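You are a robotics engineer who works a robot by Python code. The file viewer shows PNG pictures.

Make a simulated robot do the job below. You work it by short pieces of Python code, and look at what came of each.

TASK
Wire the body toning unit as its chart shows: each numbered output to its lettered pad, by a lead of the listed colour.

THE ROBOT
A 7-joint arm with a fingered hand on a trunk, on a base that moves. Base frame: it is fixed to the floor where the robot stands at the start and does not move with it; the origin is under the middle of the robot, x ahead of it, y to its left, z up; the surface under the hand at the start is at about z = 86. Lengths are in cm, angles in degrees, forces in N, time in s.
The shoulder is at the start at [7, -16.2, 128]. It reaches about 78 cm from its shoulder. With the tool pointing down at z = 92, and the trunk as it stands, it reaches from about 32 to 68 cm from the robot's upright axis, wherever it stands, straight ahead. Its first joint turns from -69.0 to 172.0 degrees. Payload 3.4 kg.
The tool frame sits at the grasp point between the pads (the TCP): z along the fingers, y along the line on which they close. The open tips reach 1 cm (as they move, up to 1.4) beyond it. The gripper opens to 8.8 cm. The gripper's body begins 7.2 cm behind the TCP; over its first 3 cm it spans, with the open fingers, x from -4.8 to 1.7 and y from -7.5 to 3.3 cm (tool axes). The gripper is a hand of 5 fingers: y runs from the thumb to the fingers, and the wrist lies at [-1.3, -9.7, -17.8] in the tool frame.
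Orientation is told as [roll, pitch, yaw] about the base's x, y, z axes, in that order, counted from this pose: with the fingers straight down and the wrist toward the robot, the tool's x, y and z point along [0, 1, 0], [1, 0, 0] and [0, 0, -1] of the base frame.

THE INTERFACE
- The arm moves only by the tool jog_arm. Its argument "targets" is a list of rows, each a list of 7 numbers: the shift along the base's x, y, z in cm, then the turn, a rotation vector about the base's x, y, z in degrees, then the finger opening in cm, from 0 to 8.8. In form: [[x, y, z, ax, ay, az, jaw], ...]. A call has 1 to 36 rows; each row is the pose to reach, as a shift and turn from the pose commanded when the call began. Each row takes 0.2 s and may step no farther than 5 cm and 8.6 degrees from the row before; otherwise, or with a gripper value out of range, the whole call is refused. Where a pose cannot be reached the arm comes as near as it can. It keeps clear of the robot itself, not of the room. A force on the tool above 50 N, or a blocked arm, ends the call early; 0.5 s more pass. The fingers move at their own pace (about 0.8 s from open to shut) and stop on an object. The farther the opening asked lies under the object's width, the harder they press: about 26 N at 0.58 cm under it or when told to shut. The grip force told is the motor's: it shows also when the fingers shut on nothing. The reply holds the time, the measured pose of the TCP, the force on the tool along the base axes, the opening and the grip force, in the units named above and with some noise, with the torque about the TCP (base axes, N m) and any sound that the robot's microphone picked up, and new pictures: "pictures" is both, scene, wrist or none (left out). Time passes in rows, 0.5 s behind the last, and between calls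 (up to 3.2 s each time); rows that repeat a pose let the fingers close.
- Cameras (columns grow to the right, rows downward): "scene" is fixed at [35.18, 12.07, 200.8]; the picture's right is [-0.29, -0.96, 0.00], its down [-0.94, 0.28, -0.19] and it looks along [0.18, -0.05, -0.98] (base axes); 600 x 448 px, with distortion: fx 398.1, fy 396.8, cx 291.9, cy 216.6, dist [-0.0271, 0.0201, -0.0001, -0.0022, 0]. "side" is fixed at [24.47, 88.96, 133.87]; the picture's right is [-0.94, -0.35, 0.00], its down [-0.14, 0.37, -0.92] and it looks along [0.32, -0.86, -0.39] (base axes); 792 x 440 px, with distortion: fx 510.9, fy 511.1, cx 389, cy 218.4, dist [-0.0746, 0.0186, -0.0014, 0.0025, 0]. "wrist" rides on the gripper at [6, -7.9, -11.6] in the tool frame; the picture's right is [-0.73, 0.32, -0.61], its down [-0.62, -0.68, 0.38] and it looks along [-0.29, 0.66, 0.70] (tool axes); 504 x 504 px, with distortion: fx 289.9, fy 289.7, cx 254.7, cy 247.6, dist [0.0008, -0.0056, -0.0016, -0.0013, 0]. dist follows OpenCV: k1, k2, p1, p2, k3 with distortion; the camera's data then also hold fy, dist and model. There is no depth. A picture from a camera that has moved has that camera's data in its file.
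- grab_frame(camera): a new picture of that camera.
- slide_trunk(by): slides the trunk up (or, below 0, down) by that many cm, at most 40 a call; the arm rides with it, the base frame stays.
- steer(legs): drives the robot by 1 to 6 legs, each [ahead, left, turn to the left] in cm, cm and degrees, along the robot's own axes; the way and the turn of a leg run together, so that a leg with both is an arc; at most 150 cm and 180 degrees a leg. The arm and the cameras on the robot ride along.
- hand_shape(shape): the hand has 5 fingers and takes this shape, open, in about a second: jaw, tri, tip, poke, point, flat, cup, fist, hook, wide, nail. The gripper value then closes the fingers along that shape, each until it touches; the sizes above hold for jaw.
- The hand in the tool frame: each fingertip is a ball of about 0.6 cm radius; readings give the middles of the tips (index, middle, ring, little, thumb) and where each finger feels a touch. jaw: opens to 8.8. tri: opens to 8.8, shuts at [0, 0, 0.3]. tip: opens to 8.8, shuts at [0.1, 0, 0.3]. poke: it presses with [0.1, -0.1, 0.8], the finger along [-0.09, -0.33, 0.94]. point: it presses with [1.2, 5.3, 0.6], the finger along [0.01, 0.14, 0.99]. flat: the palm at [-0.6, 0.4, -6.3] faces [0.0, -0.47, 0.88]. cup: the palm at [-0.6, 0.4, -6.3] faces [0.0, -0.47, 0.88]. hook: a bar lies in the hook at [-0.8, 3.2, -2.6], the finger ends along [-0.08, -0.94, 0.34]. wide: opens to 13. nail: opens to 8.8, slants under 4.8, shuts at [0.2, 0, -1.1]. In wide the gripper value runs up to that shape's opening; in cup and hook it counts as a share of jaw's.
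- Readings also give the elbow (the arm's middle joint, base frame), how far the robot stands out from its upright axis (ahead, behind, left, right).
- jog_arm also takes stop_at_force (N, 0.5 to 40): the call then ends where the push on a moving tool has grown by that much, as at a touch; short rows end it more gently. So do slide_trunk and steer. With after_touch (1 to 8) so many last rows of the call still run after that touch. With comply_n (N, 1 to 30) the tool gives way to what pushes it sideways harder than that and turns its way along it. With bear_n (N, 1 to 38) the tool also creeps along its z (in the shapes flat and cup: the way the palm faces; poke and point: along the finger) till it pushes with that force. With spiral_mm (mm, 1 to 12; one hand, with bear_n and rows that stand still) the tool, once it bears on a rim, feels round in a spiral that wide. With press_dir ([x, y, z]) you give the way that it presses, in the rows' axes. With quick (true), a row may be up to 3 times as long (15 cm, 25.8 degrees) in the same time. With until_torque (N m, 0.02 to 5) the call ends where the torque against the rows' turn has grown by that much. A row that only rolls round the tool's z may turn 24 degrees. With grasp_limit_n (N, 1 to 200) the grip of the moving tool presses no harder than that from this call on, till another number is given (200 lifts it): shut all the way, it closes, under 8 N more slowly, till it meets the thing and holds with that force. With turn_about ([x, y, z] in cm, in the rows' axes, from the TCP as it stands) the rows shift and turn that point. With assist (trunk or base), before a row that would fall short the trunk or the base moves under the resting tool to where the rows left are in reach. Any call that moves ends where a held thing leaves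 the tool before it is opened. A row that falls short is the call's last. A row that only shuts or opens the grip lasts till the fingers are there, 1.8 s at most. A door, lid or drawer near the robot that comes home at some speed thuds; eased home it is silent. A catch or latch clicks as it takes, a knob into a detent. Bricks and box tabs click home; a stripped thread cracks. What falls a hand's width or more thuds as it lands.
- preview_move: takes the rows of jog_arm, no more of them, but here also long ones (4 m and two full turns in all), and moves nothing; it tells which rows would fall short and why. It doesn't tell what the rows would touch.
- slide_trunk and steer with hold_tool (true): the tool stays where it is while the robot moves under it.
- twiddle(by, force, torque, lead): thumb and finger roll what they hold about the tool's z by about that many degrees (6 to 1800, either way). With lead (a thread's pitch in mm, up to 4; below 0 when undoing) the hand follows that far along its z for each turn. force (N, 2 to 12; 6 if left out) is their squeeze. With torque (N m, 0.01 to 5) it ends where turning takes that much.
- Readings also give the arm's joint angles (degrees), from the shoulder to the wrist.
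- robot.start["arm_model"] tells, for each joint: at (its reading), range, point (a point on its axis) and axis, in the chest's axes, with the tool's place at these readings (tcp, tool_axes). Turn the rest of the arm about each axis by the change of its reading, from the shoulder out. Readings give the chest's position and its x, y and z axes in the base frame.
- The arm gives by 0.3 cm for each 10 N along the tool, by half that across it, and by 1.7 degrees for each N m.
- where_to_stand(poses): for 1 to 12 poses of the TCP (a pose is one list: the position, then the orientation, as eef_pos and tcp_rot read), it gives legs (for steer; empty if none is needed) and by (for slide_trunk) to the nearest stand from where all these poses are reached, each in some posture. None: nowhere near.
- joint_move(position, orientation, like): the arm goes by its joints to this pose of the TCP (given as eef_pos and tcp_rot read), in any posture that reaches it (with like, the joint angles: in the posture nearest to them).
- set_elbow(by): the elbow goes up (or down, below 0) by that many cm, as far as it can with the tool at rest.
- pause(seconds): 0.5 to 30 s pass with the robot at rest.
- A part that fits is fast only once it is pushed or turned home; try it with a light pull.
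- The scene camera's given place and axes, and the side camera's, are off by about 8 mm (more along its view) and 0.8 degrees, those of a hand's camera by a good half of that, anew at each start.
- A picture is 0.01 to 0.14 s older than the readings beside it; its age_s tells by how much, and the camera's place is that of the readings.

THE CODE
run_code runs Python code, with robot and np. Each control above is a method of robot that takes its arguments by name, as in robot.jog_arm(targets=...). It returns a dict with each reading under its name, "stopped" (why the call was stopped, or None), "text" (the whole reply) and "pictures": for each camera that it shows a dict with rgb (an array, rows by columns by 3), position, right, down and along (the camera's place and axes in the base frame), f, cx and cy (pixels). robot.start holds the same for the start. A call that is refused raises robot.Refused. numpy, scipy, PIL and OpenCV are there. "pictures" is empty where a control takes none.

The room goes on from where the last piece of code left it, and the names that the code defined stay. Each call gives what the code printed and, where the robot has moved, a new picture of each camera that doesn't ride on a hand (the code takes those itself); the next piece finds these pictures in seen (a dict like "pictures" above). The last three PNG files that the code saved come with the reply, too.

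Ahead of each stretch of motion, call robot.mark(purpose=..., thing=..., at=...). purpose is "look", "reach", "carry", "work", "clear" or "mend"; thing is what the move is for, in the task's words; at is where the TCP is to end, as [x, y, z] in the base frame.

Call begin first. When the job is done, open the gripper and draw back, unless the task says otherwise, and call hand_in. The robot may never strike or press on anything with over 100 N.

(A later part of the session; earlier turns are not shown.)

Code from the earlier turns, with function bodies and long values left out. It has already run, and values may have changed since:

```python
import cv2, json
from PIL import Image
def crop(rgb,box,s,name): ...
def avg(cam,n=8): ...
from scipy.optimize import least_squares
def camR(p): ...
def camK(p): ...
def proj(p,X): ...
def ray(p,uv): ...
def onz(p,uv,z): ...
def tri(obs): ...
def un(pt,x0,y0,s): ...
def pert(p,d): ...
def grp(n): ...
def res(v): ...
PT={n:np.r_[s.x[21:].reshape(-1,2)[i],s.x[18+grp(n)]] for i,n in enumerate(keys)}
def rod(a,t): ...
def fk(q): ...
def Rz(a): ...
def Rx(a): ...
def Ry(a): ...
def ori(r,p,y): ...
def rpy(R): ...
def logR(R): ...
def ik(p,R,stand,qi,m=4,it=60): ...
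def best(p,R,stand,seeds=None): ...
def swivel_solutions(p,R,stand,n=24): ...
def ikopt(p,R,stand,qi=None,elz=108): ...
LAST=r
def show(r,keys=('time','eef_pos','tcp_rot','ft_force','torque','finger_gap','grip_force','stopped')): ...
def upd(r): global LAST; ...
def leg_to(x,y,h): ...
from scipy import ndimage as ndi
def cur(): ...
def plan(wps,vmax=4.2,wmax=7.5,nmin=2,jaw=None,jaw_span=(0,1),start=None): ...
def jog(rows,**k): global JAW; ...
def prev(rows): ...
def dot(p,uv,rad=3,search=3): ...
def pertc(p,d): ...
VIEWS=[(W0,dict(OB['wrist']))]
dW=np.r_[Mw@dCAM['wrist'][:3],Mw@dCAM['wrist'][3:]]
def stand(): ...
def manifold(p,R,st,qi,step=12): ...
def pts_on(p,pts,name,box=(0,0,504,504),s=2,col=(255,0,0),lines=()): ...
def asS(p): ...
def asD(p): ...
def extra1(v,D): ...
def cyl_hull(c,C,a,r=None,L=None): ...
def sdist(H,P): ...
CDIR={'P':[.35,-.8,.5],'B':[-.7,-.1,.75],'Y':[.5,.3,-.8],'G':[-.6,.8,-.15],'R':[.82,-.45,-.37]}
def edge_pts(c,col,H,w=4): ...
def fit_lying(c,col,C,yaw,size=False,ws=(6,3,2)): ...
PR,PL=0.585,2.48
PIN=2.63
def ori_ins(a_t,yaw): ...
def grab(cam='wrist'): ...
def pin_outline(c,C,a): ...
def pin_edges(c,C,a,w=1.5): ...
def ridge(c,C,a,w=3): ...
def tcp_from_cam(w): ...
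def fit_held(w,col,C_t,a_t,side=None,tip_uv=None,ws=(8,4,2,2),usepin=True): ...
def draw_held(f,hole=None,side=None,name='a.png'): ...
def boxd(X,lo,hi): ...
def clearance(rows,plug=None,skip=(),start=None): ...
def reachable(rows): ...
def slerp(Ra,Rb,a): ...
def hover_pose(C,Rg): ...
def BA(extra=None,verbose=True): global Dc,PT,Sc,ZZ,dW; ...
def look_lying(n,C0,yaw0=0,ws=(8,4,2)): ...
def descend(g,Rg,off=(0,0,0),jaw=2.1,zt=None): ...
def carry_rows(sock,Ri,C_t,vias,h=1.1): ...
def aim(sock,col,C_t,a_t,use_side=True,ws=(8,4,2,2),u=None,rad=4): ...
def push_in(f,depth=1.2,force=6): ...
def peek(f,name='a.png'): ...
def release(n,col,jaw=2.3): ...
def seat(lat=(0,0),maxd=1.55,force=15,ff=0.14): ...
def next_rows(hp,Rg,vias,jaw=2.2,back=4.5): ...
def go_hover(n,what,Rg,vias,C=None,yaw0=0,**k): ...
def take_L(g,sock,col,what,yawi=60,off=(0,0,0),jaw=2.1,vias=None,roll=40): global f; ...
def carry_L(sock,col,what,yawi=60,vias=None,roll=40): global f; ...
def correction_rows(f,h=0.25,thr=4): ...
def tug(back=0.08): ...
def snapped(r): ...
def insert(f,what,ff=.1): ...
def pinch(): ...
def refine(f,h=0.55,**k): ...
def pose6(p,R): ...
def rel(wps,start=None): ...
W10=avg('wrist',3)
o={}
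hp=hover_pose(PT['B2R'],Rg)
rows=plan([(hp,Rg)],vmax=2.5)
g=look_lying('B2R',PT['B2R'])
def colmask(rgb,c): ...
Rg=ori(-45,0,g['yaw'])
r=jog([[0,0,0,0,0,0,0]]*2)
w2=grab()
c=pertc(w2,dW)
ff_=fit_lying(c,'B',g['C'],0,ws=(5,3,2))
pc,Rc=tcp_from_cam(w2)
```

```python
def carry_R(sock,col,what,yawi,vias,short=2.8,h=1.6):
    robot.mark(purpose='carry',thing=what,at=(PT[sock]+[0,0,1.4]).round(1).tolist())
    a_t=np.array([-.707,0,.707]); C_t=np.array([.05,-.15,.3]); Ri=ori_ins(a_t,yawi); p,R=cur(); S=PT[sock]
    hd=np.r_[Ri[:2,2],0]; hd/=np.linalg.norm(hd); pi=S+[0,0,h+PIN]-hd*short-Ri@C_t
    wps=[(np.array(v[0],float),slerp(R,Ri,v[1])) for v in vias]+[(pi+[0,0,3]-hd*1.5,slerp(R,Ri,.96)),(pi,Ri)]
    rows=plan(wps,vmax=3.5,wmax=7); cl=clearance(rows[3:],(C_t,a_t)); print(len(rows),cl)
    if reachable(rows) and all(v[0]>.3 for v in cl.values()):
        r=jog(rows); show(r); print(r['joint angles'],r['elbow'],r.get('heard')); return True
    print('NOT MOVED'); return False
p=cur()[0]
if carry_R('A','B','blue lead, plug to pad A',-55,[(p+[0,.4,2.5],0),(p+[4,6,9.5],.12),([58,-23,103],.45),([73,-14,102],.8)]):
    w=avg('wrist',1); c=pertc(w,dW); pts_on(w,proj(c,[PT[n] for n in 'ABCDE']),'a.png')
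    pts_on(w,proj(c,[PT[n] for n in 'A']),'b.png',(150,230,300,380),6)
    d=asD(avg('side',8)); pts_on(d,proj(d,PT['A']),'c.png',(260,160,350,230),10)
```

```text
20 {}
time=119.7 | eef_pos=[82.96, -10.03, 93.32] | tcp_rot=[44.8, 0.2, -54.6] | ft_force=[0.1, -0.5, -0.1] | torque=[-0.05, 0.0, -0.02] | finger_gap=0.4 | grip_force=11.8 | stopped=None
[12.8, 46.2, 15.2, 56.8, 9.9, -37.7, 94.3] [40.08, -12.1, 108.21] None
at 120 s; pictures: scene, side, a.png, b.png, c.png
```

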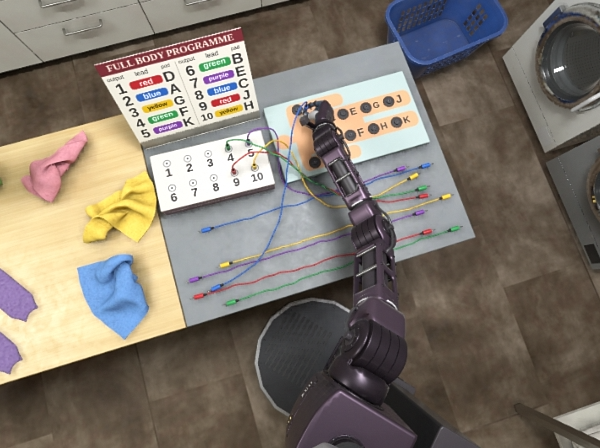

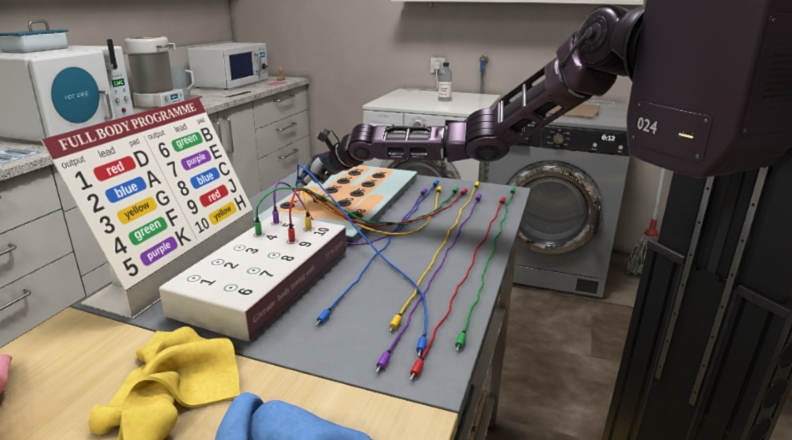

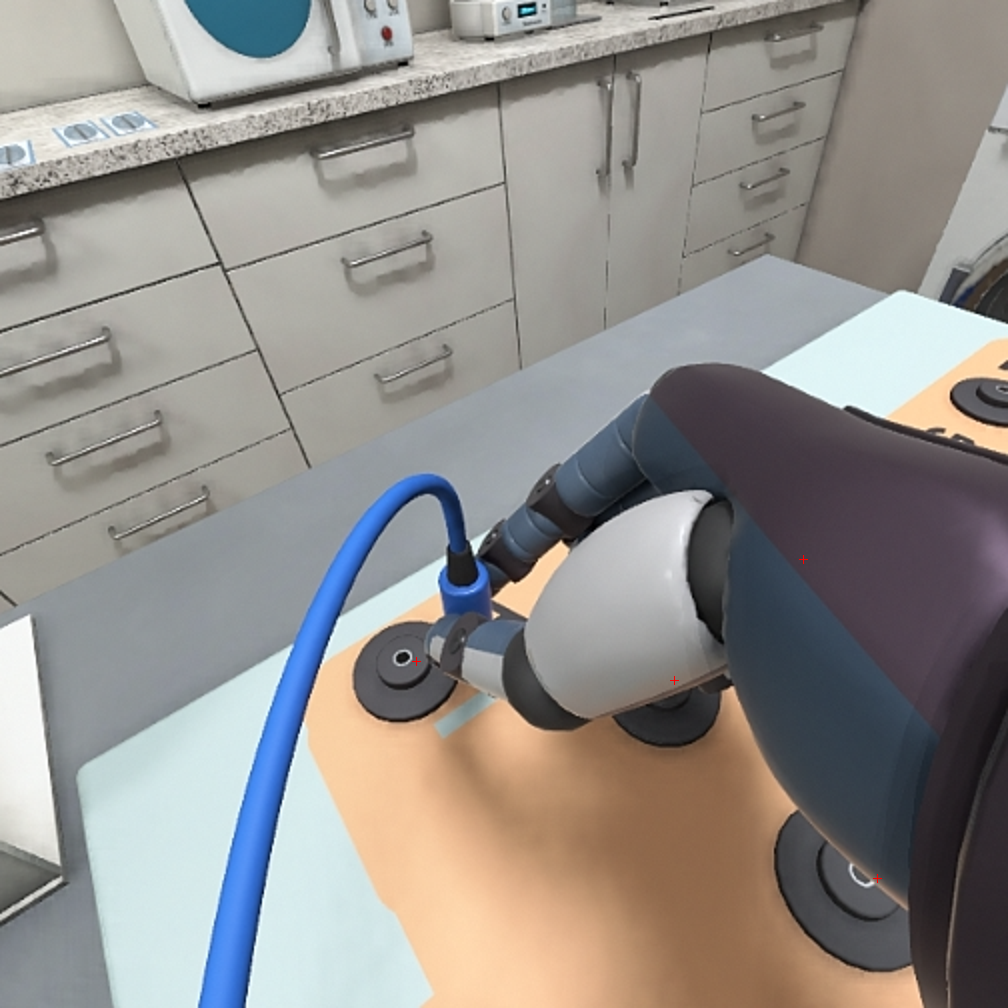

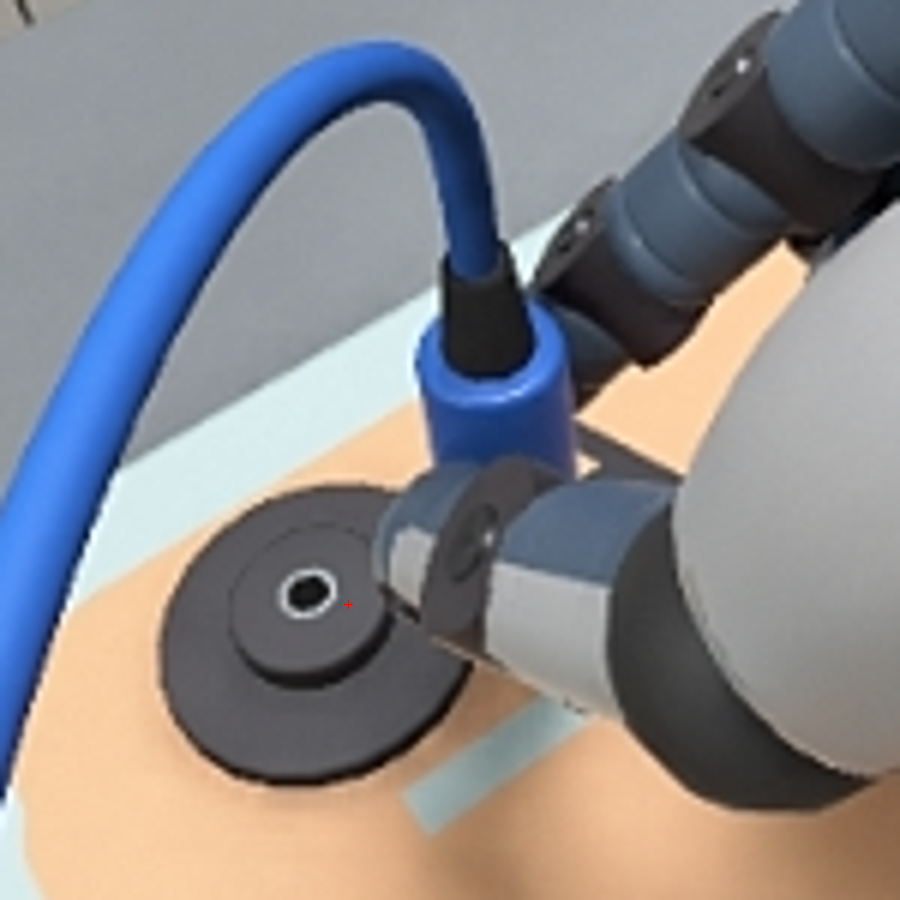

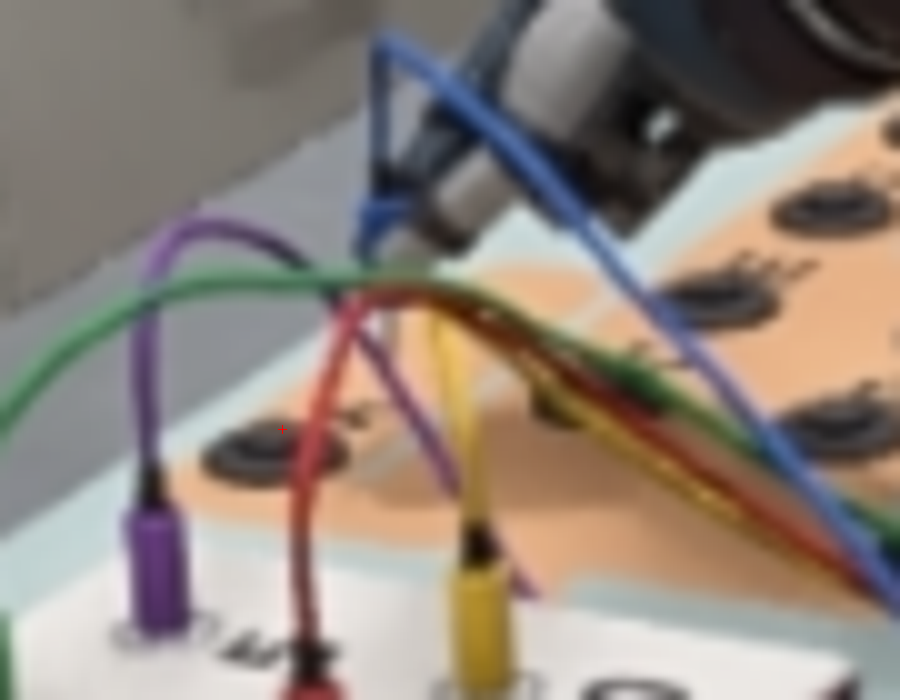

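```python
BOOT=dict(r0=.375,r1=.225,L=1.07,rc=.19,R=.59)
def back_model(c,C,a,B=BOOT):
    """3D contour samples (fixed count), their image places and normals"""
    vdir=C-c['position']; vdir/=np.linalg.norm(vdir); u=np.cross(a,vdir); u/=np.linalg.norm(u); v=np.cross(a,u)
    if v@vdir>0: v=-v      # v: side facing the camera
    back=C-a*PL/2; top=back-a*B['L']; X=[];T=[];O=[];lab=[]
    def add(x,t,o,l): X.append(x);T.append(t);O.append(o);lab.append(l)
    for sg in (1,-1):
        for s_ in np.linspace(.15,2.3,16): add(back+a*s_+sg*u*B['R'],a,sg*u,0)
        for t in np.linspace(.15,.95,6):
            dr=sg*u*np.cos(t)-v*np.sin(t); add(back+a*.03+dr*(B['R']-.01),np.cross(a,dr),dr,1)
        al=np.arcsin(min(.6,(B['r0']-B['r1'])/B['L']*(a@vdir)/np.sqrt(1-(a@vdir)**2))); dr=sg*u*np.cos(al)-v*np.sin(al)
        x0=back+dr*B['r0']; x1=top+dr*B['r1']
        for s_ in np.linspace(.05,.92,10): add(x0+(x1-x0)*s_,x1-x0,dr,3)
    for t in np.linspace(-1.4,1.4,15):
        dr=v*np.cos(t)+u*np.sin(t); add(back+dr*B['r0'],np.cross(a,dr),dr,2)
    for t in np.linspace(-.9,.9,9):
        dr=v*np.cos(t)+u*np.sin(t); add(top+dr*B['rc'],np.cross(a,dr),dr,4)
    X=np.array(X);T=np.array(T);O=np.array(O); P=proj(c,X); t2=proj(c,X+.01*T)-P; N=np.c_[t2[:,1],-t2[:,0]]; N/=np.linalg.norm(N,axis=1)[:,None]
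    N*=np.sign(((proj(c,X+.01*O)-P)*N).sum(1))[:,None]
    return P,N,np.array(lab)
def back_edges(c,col,P,N,lab,w,vmax):
    im=np.asarray(c['rgb'],np.float32); o=np.arange(-w-2,w+2.01,.25); Q=P[:,None]+o[None,:,None]*N[:,None]
    F=np.stack([ndi.map_coordinates(im[...,k],[Q[...,1],Q[...,0]],order=1,mode='nearest') for k in range(3)],-1)
    D=ndi.gaussian_filter1d(F,2,axis=1,order=1)*4; d=np.array(CDIR[col]); d=d-d.mean(); d/=np.linalg.norm(d)
    mag=np.linalg.norm(D,axis=2); ch=D@d; lum=D.sum(2)
    sign=np.where((lab<=1)[:,None],ch<-.1*mag,np.where((lab==4)[:,None],lum<0,lum>0))
    G=mag*sign*np.exp(-.5*(o/(w*1.2))**2); G[:,:8]=0;G[:,-8:]=0
    k=G.argmax(1); i=np.arange(len(P)); ok=(G.max(1)>4)&(k>8)&(k<len(o)-9)&(P[:,1]<vmax)
    for _ in range(3): k=np.clip(np.where(mag[i,np.minimum(k+1,len(o)-1)]>mag[i,k],k+1,np.where(mag[i,k-1]>mag[i,k],k-1,k)),1,len(o)-2)
    den=mag[i,k-1]-2*mag[i,k]+mag[i,k+1]; dk=np.clip((mag[i,k-1]-mag[i,k+1])/(2*np.where(np.abs(den)<1e-6,-1,den)),-.6,.6)
    return P+N*(o[k]+dk*.25)[:,None],ok
def fit_back(w,col,C_t,a_t,vmax=304,ws=(5,3,2,1.25,1.25),mid=None,free=False,sig=(.12,.12)):
    c=pertc(w,dW); p,R=tcp_from_cam(w); mid=np.array([.06,-.12,.3]) if mid is None else mid
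    a0=a_t/np.linalg.norm(a_t); e1=np.array([0,1.,0]); e1=e1-a0*(a0@e1); e1/=np.linalg.norm(e1); e2=np.cross(a0,e1)
    def pose(v):
        a=a0+v[3]*e1+v[4]*e2; a/=np.linalg.norm(a); return p+R@v[:3],R@a,a
    v=np.r_[C_t,0,0]
    for wd in ws:
        C,a,_=pose(v); P,N,lab=back_model(c,C,a); E,ok=back_edges(c,col,P,N,lab,wd,vmax)
        def res(v):
            C,a,at=pose(v); P,N,_=back_model(c,C,a); e=((E-P)*N).sum(1)[ok]; s_=max(.35,wd/4)
            e=np.sign(e)*s_*np.sqrt(np.log1p((e/s_)**2))*.6
            d=v[:3]-mid; n2=np.cross(at,[0,1,0]); k=.02 if free else .3
            return np.r_[e,k*np.array([d@n2/sig[0],d[1]/sig[1],at[1]/.15,v[4]/.25,(d@at)/.5])]
        v=least_squares(res,v,jac='3-point').x
    C,a,at=pose(v); P,N,lab=back_model(c,C,a); e=((E-P)*N).sum(1); inl=ok&(np.abs(e)<.6)
    return dict(C=C,a=a,C_t=v[:3].copy(),a_t=at,tip=C+a*PIN,p=p,R=R,c=c,P=P,E=E,inl=inl,n=int(inl.sum()),lab=lab,bias=[round(float(np.median(e[ok&(lab==l)])),2) if (ok&(lab==l)).any() else None for l in range(5)])
def draw_back(f,extra=(),name='a.png',box=(185,255,275,350),s=9):
    im=pts_on(f['c'],list(extra),None,box,s); T=lambda u: tuple(int(round(x)) for x in (np.asarray(u)-box[:2]+.5)*s-.5)
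    for P,i in zip(f['P'],f['inl']): cv2.circle(im,T(P),2,(0,255,0) if i else (255,128,0),-1)
    if name: Image.fromarray(im).save(name)
    return im
def ring(c,X,search=9,rr=.29):
    g=np.asarray(c['rgb'],float).mean(2); t=np.linspace(0,2*np.pi,24,endpoint=False); u0=proj(c,X)[0]
    off=lambda r_: proj(c,X+r_*np.c_[np.cos(t),np.sin(t),0*t])-u0
    A,Bq,Cq=off(rr),off(rr*.4),off(rr*1.7)
    def sc(u): return sum(k*np.minimum(ndi.map_coordinates(g,[(u+o_)[:,1],(u+o_)[:,0]],order=1,mode='nearest'),230).mean() for k,o_ in ((1,A),(-.6,Bq),(-.4,Cq)))
    best=max(((sc(u0+[x,y]),x,y) for x in np.arange(-search,search+.1,1) for y in np.arange(-search,search+.1,1)))
    u=u0+best[1:]; best=max(((sc(u+[x,y]),x,y) for x in np.arange(-.8,.81,.1) for y in np.arange(-.8,.81,.1))); return u+best[1:],best[0]
# check on the lying plug
pc,Rc=tcp_from_cam(g['w']); Ct=Rc.T@(g['C']-pc); at=Rc.T@np.array([0,-1.,0])
ft=fit_back(g['w'],'B',Ct,at,vmax=600,mid=Ct,sig=(.03,.03)); print('lying',ft['C'],ft['a'],ft['n'],ft['bias'],g['C'])
u=proj(ft['c'],ft['C'])[0].astype(int); draw_back(ft,name='b.png',box=(u[0]-40,u[1]-45,u[0]+40,u[1]+35))
WA=grab(); c=pertc(WA,dW); uA,sA=ring(c,PT['A']); print(uA,sA)
VIEWS.append((WA,{'A':uA,'D':np.array(un((862,873),0,0,2))})); BA()
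f=fit_back(WA,'B',np.array([.1,-.15,.3]),np.array([-.707,0,.707])); print({k:f[k] for k in ('C','a','C_t','a_t','tip','n','bias')})
print('hole',onz(f['c'],uA,ZZ[2]),PT['A']); draw_back(f,[uA])
```

```text
lying [ 41.78 -40.37  86.61] [ 0.01 -1.   -0.03] 65 [0.4, -0.14, -0.17, 0.48, 0.43] [ 41.81 -40.47  86.62]
[200.73 328.4 ] 103.6079837393489
cost 48.70690687121311 
 [[-1.37 -0.49  0.48 -1.05  0.04 -0.06]
 [ 0.13  0.35 -0.32  0.21  0.12 -0.67]
 [ 0.45  0.03  0.31  0.09  0.05 -0.06]] [86.62 92.17 88.93]
[0.13, 0.15, 0.16, 0.16, 0.09, 0.02, 0.08, 0.02, 0.09, 0.19, 0.06]
[[ 0.06  0.02 -0.01  0.02  0.03 -0.07]
 [ 0.01  0.1   0.   -0.12  0.03 -0.09]
 [-0.1  -0.03  0.02  0.03 -0.07  0.08]
 [ 0.   -0.03  0.02  0.02  0.    0.  ]
 [ 0.01 -0.05 -0.06 -0.02  0.01  0.08]
 [-0.03 -0.01  0.    0.01 -0.02  0.  ]
 [-0.01  0.07  0.03 -0.06 -0.   -0.  ]
 [-0.02 -0.12  0.01  0.15 -0.04  0.  ]
 [ 0.09  0.05  0.   -0.03  0.07 -0.01]]
{'C': array([83.15, -9.54, 93.52]), 'a': array([ 0.02,  0.01, -1.  ]), 'C_t': array([ 0.45, -0.18,  0.05]), 'a_t': array([-0.69,  0.  ,  0.73]), 'tip': array([83.21, -9.5 , 90.9 ]), 'n': 53, 'bias': [0.21, -0.69, -0.12, 0.16, 0.49]}
hole [[85.86 -7.99 88.93]] [85.72 -8.05 88.93]
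at 120 s; pictures: b.png, a.png
```

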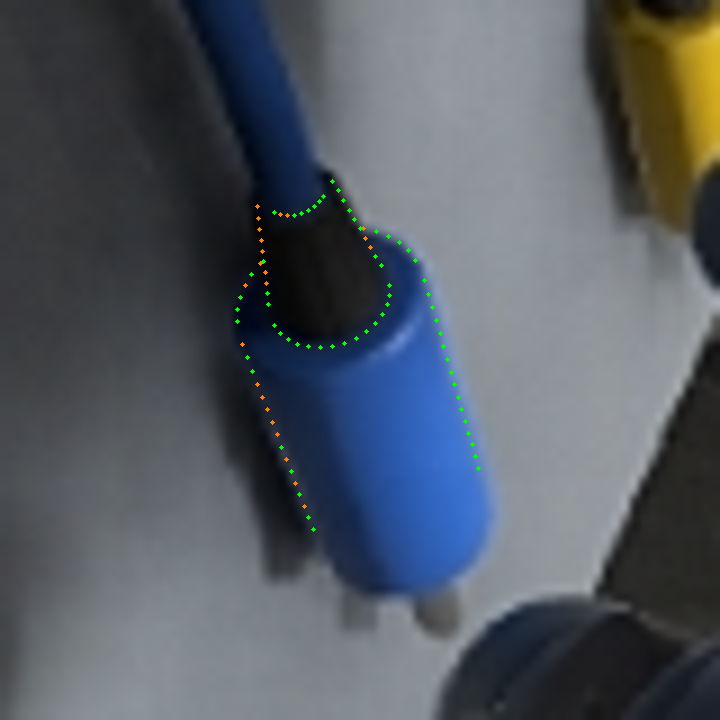

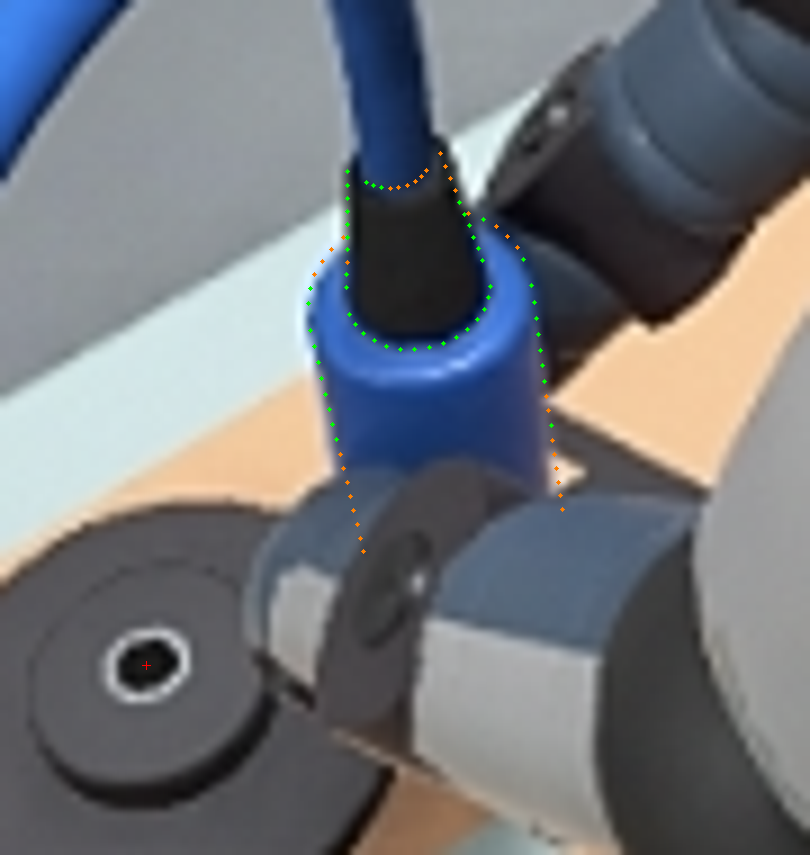

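```python
BOOT.update(bev=.06)
def back_model(c,C,a,B=None):
    B=B or BOOT
    vdir=C-c['position']; vdir/=np.linalg.norm(vdir); u=np.cross(a,vdir); u/=np.linalg.norm(u); v=np.cross(a,u)
    if v@vdir>0: v=-v
    back=C-a*PL/2; top=back-a*B['L']; X=[];T=[];O=[];lab=[]
    def add(x,t,o,l): X.append(x);T.append(t);O.append(o);lab.append(l)
    for sg in (1,-1):
        for s_ in np.linspace(.25,2.2,20): add(back+a*s_+sg*u*B['R'],a,sg*u,0)
        for t in np.linspace(.2,.9,5):
            dr=sg*u*np.cos(t)-v*np.sin(t); add(back+a*B['bev']+dr*(B['R']-.01),np.cross(a,dr),dr,1)
        al=np.arcsin(min(.6,(B['r0']-B['r1'])/B['L']*(a@vdir)/np.sqrt(1-(a@vdir)**2))); dr=sg*u*np.cos(al)-v*np.sin(al)
        x0=back+dr*B['r0']; x1=top+dr*B['r1']
        for s_ in np.linspace(.05,.9,10): add(x0+(x1-x0)*s_,x1-x0,dr,3)
    for t in np.linspace(-1.4,1.4,15):
        dr=v*np.cos(t)+u*np.sin(t); add(back+dr*B['r0'],np.cross(a,dr),dr,2)
    for t in np.linspace(-.8,.8,9):
        dr=v*np.cos(t)+u*np.sin(t); add(top+dr*B['rc'],np.cross(a,dr),dr,4)
    X=np.array(X);T=np.array(T);O=np.array(O); P=proj(c,X); t2=proj(c,X+.01*T)-P; N=np.c_[t2[:,1],-t2[:,0]]; N/=np.linalg.norm(N,axis=1)[:,None]
    N*=np.sign(((proj(c,X+.01*O)-P)*N).sum(1))[:,None]
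    return P,N,np.array(lab)
cases=[(pertc(g['w'],dW),'B',g['C'])]+[(pertc(W10,dW),n[0],onz(pertc(W10,dW),VIEWS[-2][1][n],ZZ[0])[0]) for n in ('P2R','G2R','B2R')]
kb=['r0','r1','L','R','bev']; v=np.r_[[BOOT[k] for k in kb],np.array([np.r_[C[:2],0] for _,_,C in cases]).ravel()]
def unpack(v):
    B=dict(BOOT); B.update(dict(zip(kb,v[:5]))); return B,[(np.r_[x[:2],ZZ[0]],np.array([np.sin(x[2]),-np.cos(x[2]),0])) for x in v[5:].reshape(-1,3)]
for wd in (3,2,1.5,1.5):
    B,poses=unpack(v); obs=[]
    for (c_,col,_),(C,a) in zip(cases,poses):
        P,N,lab=back_model(c_,C,a,B); obs.append(back_edges(c_,col,P,N,lab,wd,600))
    def res(v):
        B,poses=unpack(v); out=[]
        for (c_,col,_),(C,a),(E,ok) in zip(cases,poses,obs):
            P,N,lab=back_model(c_,C,a,B); out+=list(((E-P)*N).sum(1)[ok])
        return np.array(out)
    s_=least_squares(res,v,loss='soft_l1',f_scale=.3,jac='3-point'); v=s_.x
print(dict(zip(kb,v[:5].round(3))),v[5:].reshape(-1,3),np.median(np.abs(s_.fun)))
BOOT.update(dict(zip(kb,v[:5])))
f=fit_back(WA,'B',np.array([.3,-.15,.15]),np.array([-.707,0,.707]),ws=(4,3,2,2,2,1.5)); print({k:f[k] for k in ('C','a','C_t','a_t','tip','n','bias')})
f2=fit_back(WA,'B',f['C_t'],f['a_t'],ws=(2,2,1.5),free=True); print({k:f2[k] for k in ('C','a','C_t','a_t','tip','n','bias')})
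draw_back(f,[uA]); d=asD(avg('side',8)); pts_on(d,proj(d,[f['tip'],f['C'],f['C']-f['a']*2.3,PT['A']]),'b.png',(280,170,320,210),20)
```

```text
{'r0': np.float64(0.549), 'r1': np.float64(0.231), 'L': np.float64(1.012), 'R': np.float64(0.617), 'bev': np.float64(0.07)} [[ 41.92 -40.51  -0.01]
 [ 44.81 -33.6   -0.  ]
 [ 37.2  -41.99   0.02]
 [ 41.83 -40.55  -0.  ]] 0.17477916460050513
{'C': array([83.23, -9.55, 93.34]), 'a': array([ 0.03,  0.04, -1.  ]), 'C_t': array([ 0.36, -0.12,  0.22]), 'a_t': array([-0.67, -0.02,  0.74]), 'tip': array([83.31, -9.43, 90.71]), 'n': 41, 'bias': [-0.01, 0.1, -1.0, -0.02, 0.14]}
{'C': array([83.71, -9.71, 92.8 ]), 'a': array([ 0.05,  0.06, -1.  ]), 'C_t': array([0.19, 0.29, 0.82]), 'a_t': array([-0.65, -0.02,  0.76]), 'tip': array([83.85, -9.55, 90.18]), 'n': 43, 'bias': [0.28, -0.15, -0.66, -0.02, 0.07]}
at 120 s; pictures: a.png, b.png
```

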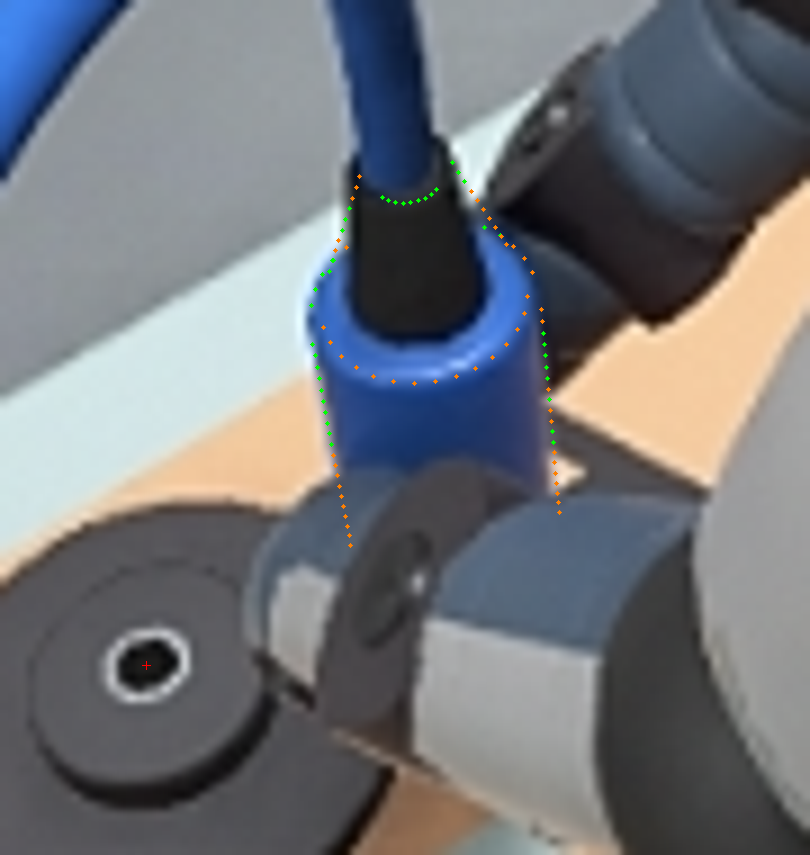

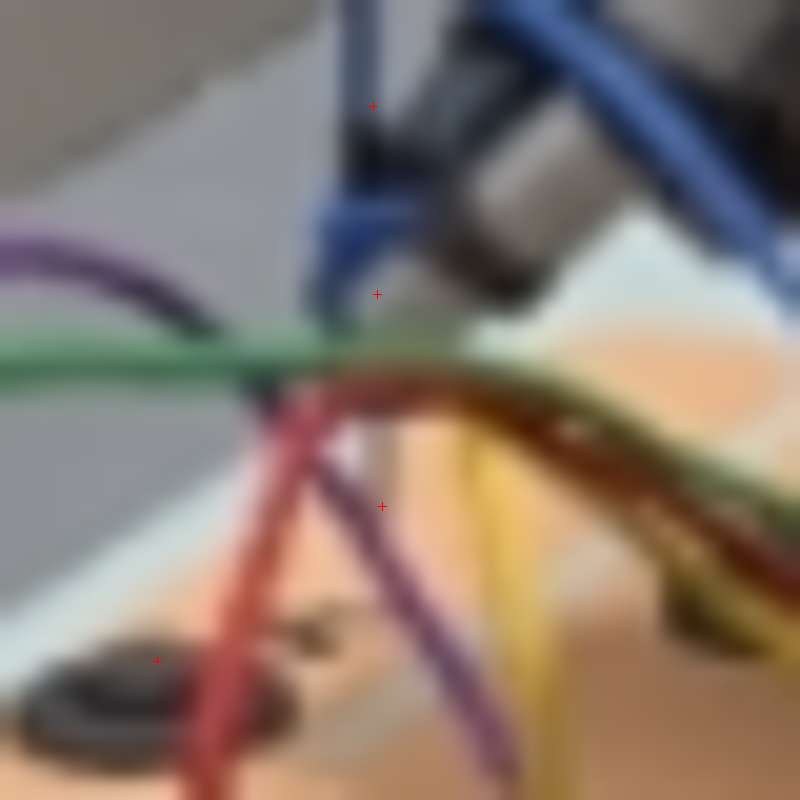

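```python
BOOT.update(r0=.375,r1=.25,L=1.07,R=.605,bev=.07)
v=np.r_[[BOOT[k] for k in kb],v[5:]]
for wd in (1.25,1.25,1,1):
    B,poses=unpack(v); obs=[]
    for (c_,col,_),(C,a) in zip(cases,poses):
        P,N,lab=back_model(c_,C,a,B); obs.append(back_edges(c_,col,P,N,lab,wd,600))
    s_=least_squares(lambda v:np.r_[res(v),(v[:5]-[.375,.25,1.07,.605,.07])*[30,10,5,10,10]],v,loss='soft_l1',f_scale=.3,jac='3-point'); v=s_.x
print(dict(zip(kb,v[:5].round(3))),v[5:].reshape(-1,3),np.median(np.abs(s_.fun)))
BOOT.update(dict(zip(kb,v[:5])))
f=fit_back(WA,'B',np.array([.4,-.15,.1]),np.array([-.69,-.02,.72]),ws=(3,2,2,2,1.5)); print({k:f[k] for k in ('C','a','C_t','a_t','tip','n','bias')})
f2=fit_back(WA,'B',f['C_t'],f['a_t'],ws=(2,2,1.5),free=True); print({k:f2[k] for k in ('C','a','C_t','a_t','tip','n','bias')})
draw_back(f,[uA]); pts_on(d,proj(d,[f['tip'],f['C'],f['C']-f['a']*2.3,PT['A']]),'b.png',(280,170,320,210),20)
```

```text
{'r0': np.float64(0.388), 'r1': np.float64(0.278), 'L': np.float64(1.015), 'R': np.float64(0.616), 'bev': np.float64(0.068)} [[ 41.92 -40.5   -0.01]
 [ 44.81 -33.62  -0.01]
 [ 37.2  -41.98   0.02]
 [ 41.84 -40.56   0.  ]] 0.14640139406390823
{'C': array([83.35, -9.6 , 93.17]), 'a': array([-0.02,  0.05, -1.  ]), 'C_t': array([ 0.28, -0.01,  0.39]), 'a_t': array([-0.7 , -0.05,  0.72]), 'tip': array([83.3 , -9.47, 90.54]), 'n': 65, 'bias': [0.11, -0.16, -0.23, -0.12, 1.13]}
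{'C': array([83.56, -9.67, 92.96]), 'a': array([ 0.03,  0.04, -1.  ]), 'C_t': array([0.24, 0.17, 0.63]), 'a_t': array([-0.67, -0.02,  0.74]), 'tip': array([83.63, -9.56, 90.34]), 'n': 64, 'bias': [0.12, -0.21, -0.07, 0.07, 0.54]}
at 120 s; pictures: a.png, b.png
```

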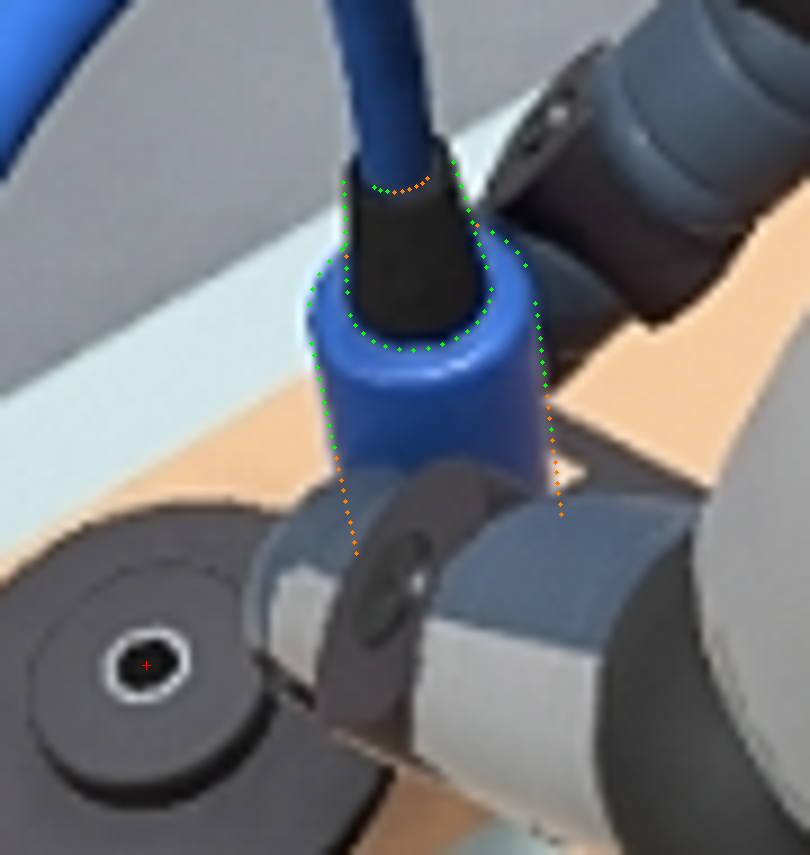

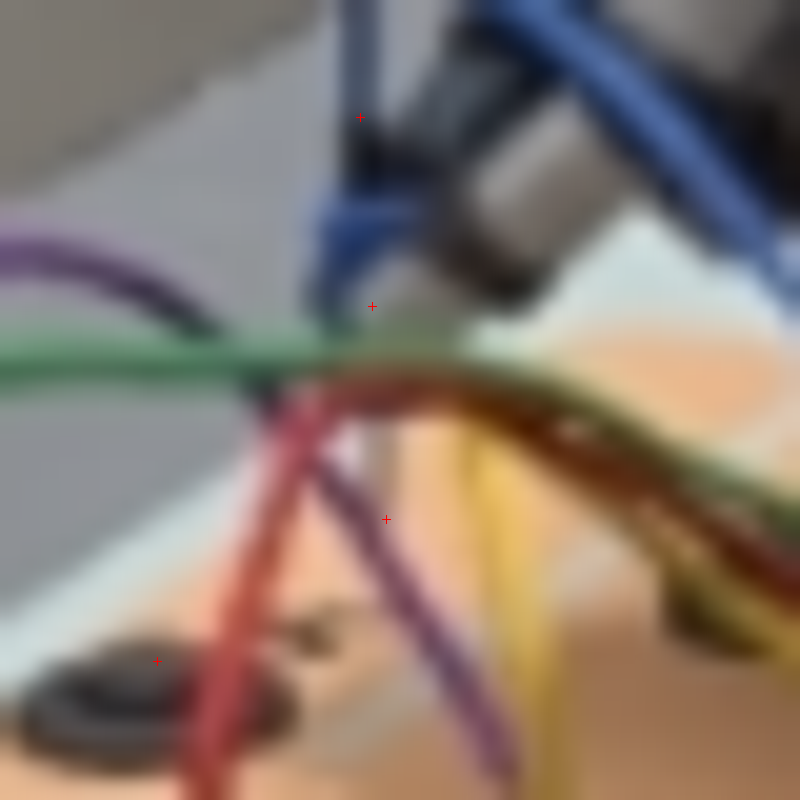

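```python
dd=np.array([2.36,1.52,88.93+.55-90.68])
r=jog([np.r_[dd[:2]*a,dd[2]*b,0,0,0,0] for a,b in [(.25,.05),(.6,.2),(.88,.55),(1,.88),(1,1),(1,1)]]); show(r)
w=grab(); d=asD(avg('side',10))
f=fit_back(w,'B',np.array([.33,-.1,.25]),np.array([-.69,-.02,.72]),ws=(3,2,2,2,1.5)); print({k:f[k] for k in ('C','a','C_t','a_t','tip','n','bias')})
t=np.linspace(0,2*np.pi,40); circ=lambda X,r_: X+r_*np.c_[np.cos(t),np.sin(t),0*t]
pts_on(w,proj(f['c'],[PT['A'],f['tip'],PT['D']]),'a.png',(170,240,470,490),4,lines=[proj(f['c'],circ(PT['A']-[0,0,.5],1.85)),proj(f['c'],circ(PT['C']-[0,0,.5],1.85)),proj(f['c'],circ(PT['D']-[0,0,.5],1.85))])
pts_on(d,proj(d,[f['tip'],f['C'],f['C']-f['a']*2.3,PT['A']]),'b.png',(268,175,308,215),20)
```

```text
time=120.9 | eef_pos=[85.35, -8.42, 91.9] | tcp_rot=[44.8, 0.1, -54.5] | ft_force=[-0.3, 0.8, -0.8] | torque=[0.03, -0.01, 0.03] | finger_gap=0.4 | grip_force=11.8 | stopped=None
{'C': array([85.75, -8.12, 91.76]), 'a': array([ 0.  ,  0.06, -1.  ]), 'C_t': array([0.27, 0.03, 0.45]), 'a_t': array([-0.68, -0.04,  0.73]), 'tip': array([85.76, -7.97, 89.13]), 'n': 69, 'bias': [0.04, -0.18, -0.22, -0.08, 0.23]}
at 121 s; pictures: scene, side, a.png, b.png
```

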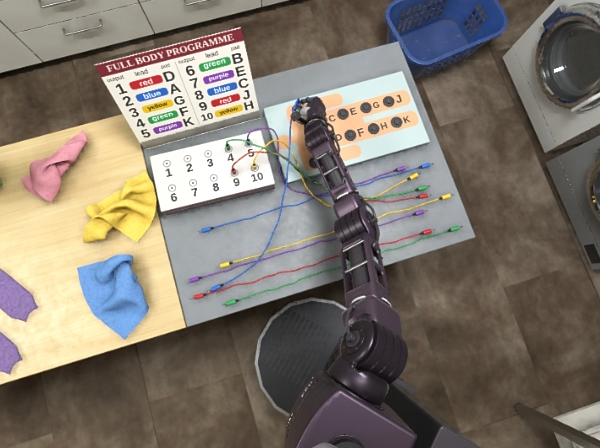

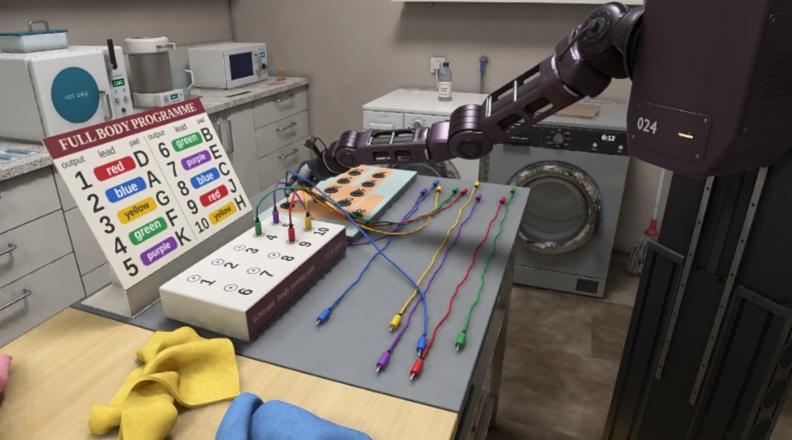

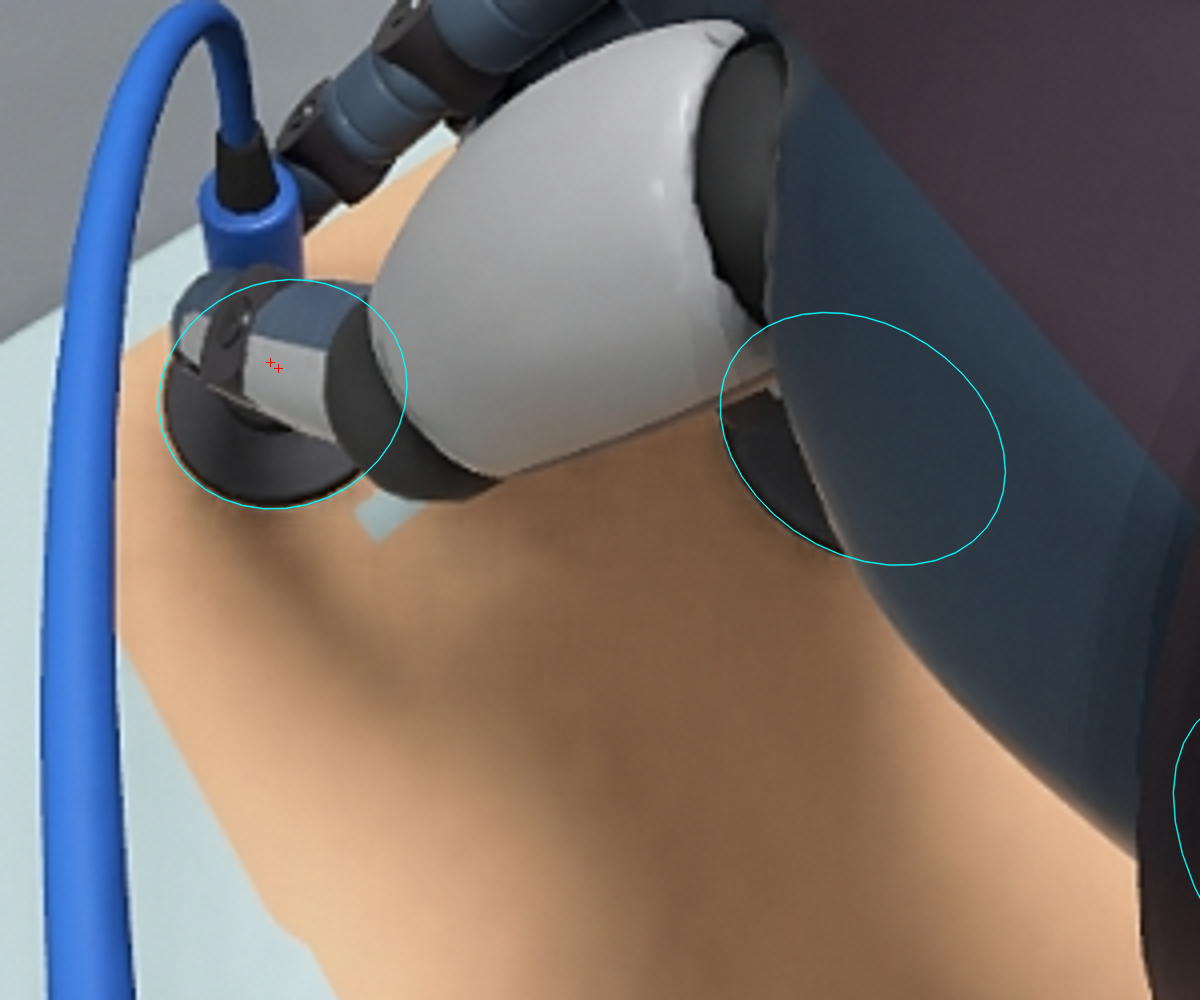

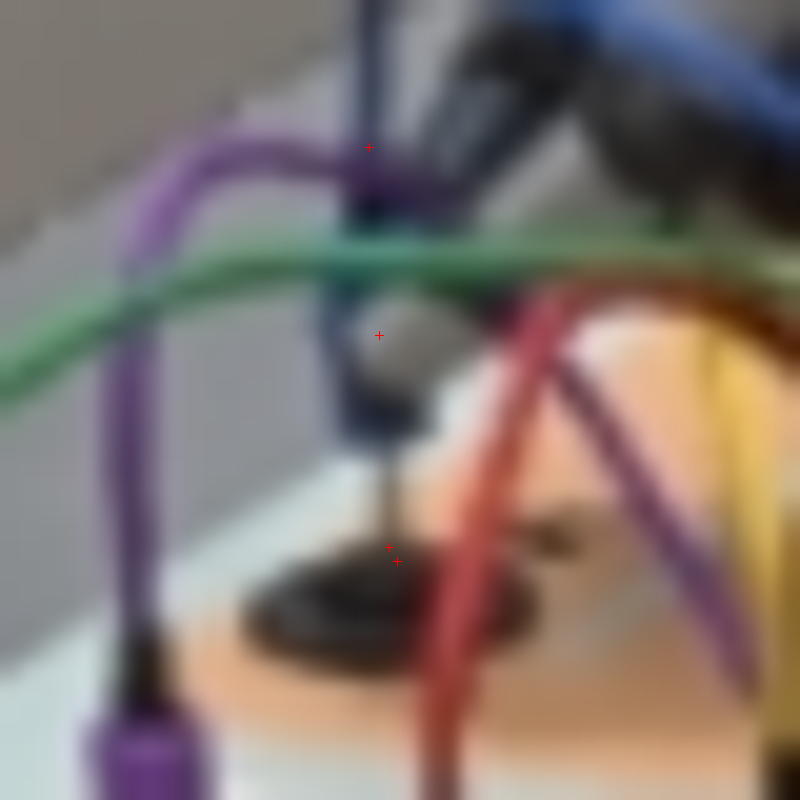

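```python
robot.mark(purpose='work',thing='blue plug into pad A',at=(PT['A']+[0,0,1.4]).round(1).tolist())
z0=LAST['eef_pos'][2]
r=jog([[-.02,-.08,-z,0,0,0,0] for z in np.arange(.1,1.3,.13)],stop_at_force=5); show(r); print('down',z0-r['eef_pos'][2],r.get('touch'))
def peekR(sock,col,f,name='a.png'):
    w=grab(); d=asD(avg('side',8)); f=fit_back(w,col,f['C_t'],f['a_t'],ws=(4,3,2,2,1.5)); print({k:f[k] for k in ('C','a','C_t','a_t','tip','n','bias')},'hole',PT[sock])
    im=draw_back(f,proj(f['c'],[PT[sock],f['tip']]),None,(190,250,290,375),5); u=proj(d,PT[sock])[0]; x0,y0=int(u[0])-20,int(u[1])-30
    im2=pts_on(d,[],None,(x0,y0,x0+40,y0+40),15); im2=np.vstack([im2,np.zeros((25,600,3),np.uint8)])
    Image.fromarray(np.hstack([im,im2])).save(name); return f
f=peekR('A','B',f)
```

```text
time=123.0 | eef_pos=[85.18, -8.68, 91.6] | tcp_rot=[45.1, 0.0, -54.6] | ft_force=[1.3, -1.2, 1.1] | torque=[-0.05, -0.05, 0.04] | finger_gap=0.27 | grip_force=21.7 | stopped=stopped in row 7: the force on the tool changed by as much as was asked; the commanded pose now lies on the row's line, as far along as the tool got
down 0.30000000000001137 [[0.18, 0.64, 0.38], None, None, None, [0.14, -0.7, 0.17]]
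{'C': array([85.5 , -8.4 , 91.57]), 'a': array([ 0.06,  0.11, -0.99]), 'C_t': array([0.19, 0.05, 0.34]), 'a_t': array([-0.63, -0.05,  0.78]), 'tip': array([85.65, -8.12, 88.96]), 'n': 66, 'bias': [0.07, -0.16, -0.18, -0.19, 0.17]} hole [85.72 -8.05 88.93]
at 123 s; pictures: scene, side, a.png
```

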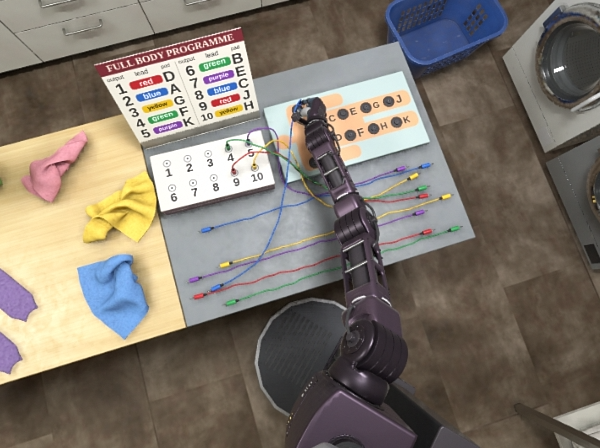

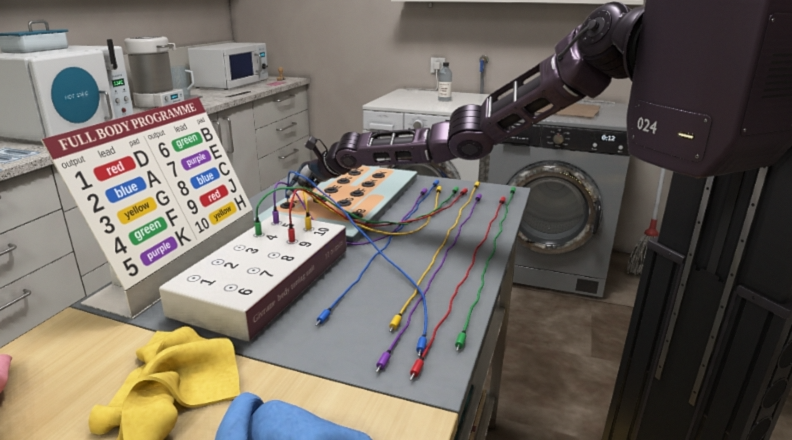

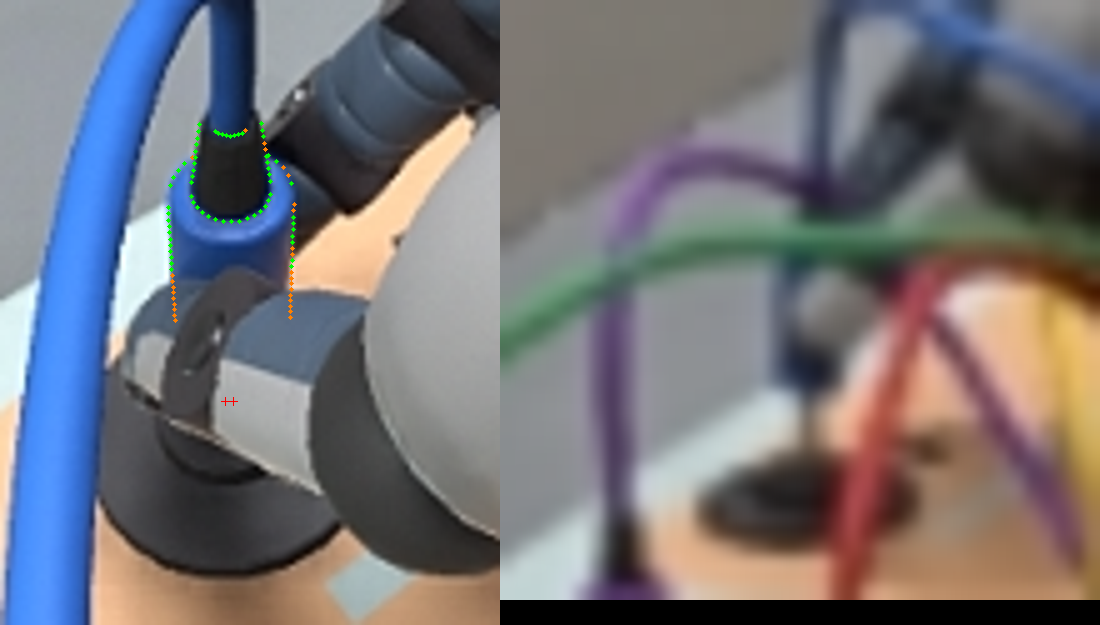

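```python
def circle_edges(c,X,r_,ts,w,sign):
    dr=np.c_[np.cos(ts),np.sin(ts),0*ts]; P=proj(c,X+r_*dr); T=proj(c,X+r_*np.c_[np.cos(ts+.01),np.sin(ts+.01),0*ts])-P
    N=np.c_[T[:,1],-T[:,0]]; N/=np.linalg.norm(N,axis=1)[:,None]; N*=np.sign(((P-proj(c,X))*N).sum(1))[:,None]
    o=np.arange(-w-2,w+2.01,.25); Q=P[:,None]+o[None,:,None]*N[:,None]; im=np.asarray(c['rgb'],np.float32)
    F=ndi.map_coordinates(im.mean(2),[Q[...,1],Q[...,0]],order=1,mode='nearest'); G=sign*ndi.gaussian_filter1d(F,2,axis=1,order=1)*4; G[:,:8]=0;G[:,-8:]=0
    k=G.argmax(1); i=np.arange(len(P)); k=np.clip(k,1,len(o)-2); den=G[i,k-1]-2*G[i,k]+G[i,k+1]; dk=np.clip((G[i,k-1]-G[i,k+1])/(2*np.where(np.abs(den)<1e-6,-1,den)),-.6,.6)
    E=P+N*(o[k]+dk*.25)[:,None]; Qo=E+N*2.5; out=np.stack([ndi.map_coordinates(im[...,j],[Qo[:,1],Qo[:,0]],order=1,mode='nearest') for j in range(3)],-1)
    Qi=E-N*2; inn=ndi.map_coordinates(im.mean(2),[Qi[:,1],Qi[:,0]],order=1,mode='nearest')
    return E,G.max(1),(k>8)&(k<len(o)-9),out,inn
def disc_pts(c,Hh,r_,dz,w,half=75):
    az=np.arctan2(*(c['position']-Hh)[1::-1]); ts=az+np.radians(np.linspace(-half,half,50))
    E,G,ok,out,inn=circle_edges(c,Hh-[0,0,dz],r_,ts,w,1); skin=(out[:,0]>1.18*out[:,1])&(out[:,1]>1.1*out[:,2])&(out[:,0]>60)
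    return E[ok&skin&(G>8)&(inn<75)]
cA=pertc(WA,dW); HA=onz(cA,uA,ZZ[2])[0]; v=np.array([1.8,.75])
for wd in (4,2):
    E=disc_pts(cA,HA,v[0],v[1],wd); s_=least_squares(lambda v:np.linalg.norm(onz(cA,E,ZZ[2]-v[1])[:,:2]-HA[:2],axis=1)-v[0],v,loss='soft_l1',f_scale=.02); v=s_.x
print(len(E),v,np.abs(s_.fun).mean()); DISC=v.copy()
def fit_disc(c,Hh,ws=(6,3,2)):
    Hh=np.array(Hh,float)
    for wd in ws:
        E=disc_pts(c,Hh,DISC[0],DISC[1],wd)
        if len(E)<8: return None,E
        X=onz(c,E,Hh[2]-DISC[1])[:,:2]; H0=Hh[:2].copy()
        s_=least_squares(lambda h:np.r_[np.linalg.norm(X-h,axis=1)-DISC[0],.05*(h-H0)],H0,loss='soft_l1',f_scale=.02); Hh[:2]=s_.x
    return Hh,E
Hn,E=fit_disc(f['c'],PT['A']); print(Hn,len(E),'tip',f['tip'])
Hp,E0=fit_disc(pertc(w,dW),PT['A']); print('before the push: hole',Hp,len(E0),'tip was [85.76 -7.97 89.13]')
pts_on(f['c'],list(E)+list(proj(f['c'],[Hn,f['tip']])),'a.png',(190,280,290,375),9)
```

```text
35 [1.79 0.83] 0.006661703132349065
[85.76 -8.11 88.93] 32 tip [85.65 -8.12 88.96]
before the push: hole [85.83 -8.08 88.93] 35 tip was [85.76 -7.97 89.13]
at 123 s; pictures: a.png
```

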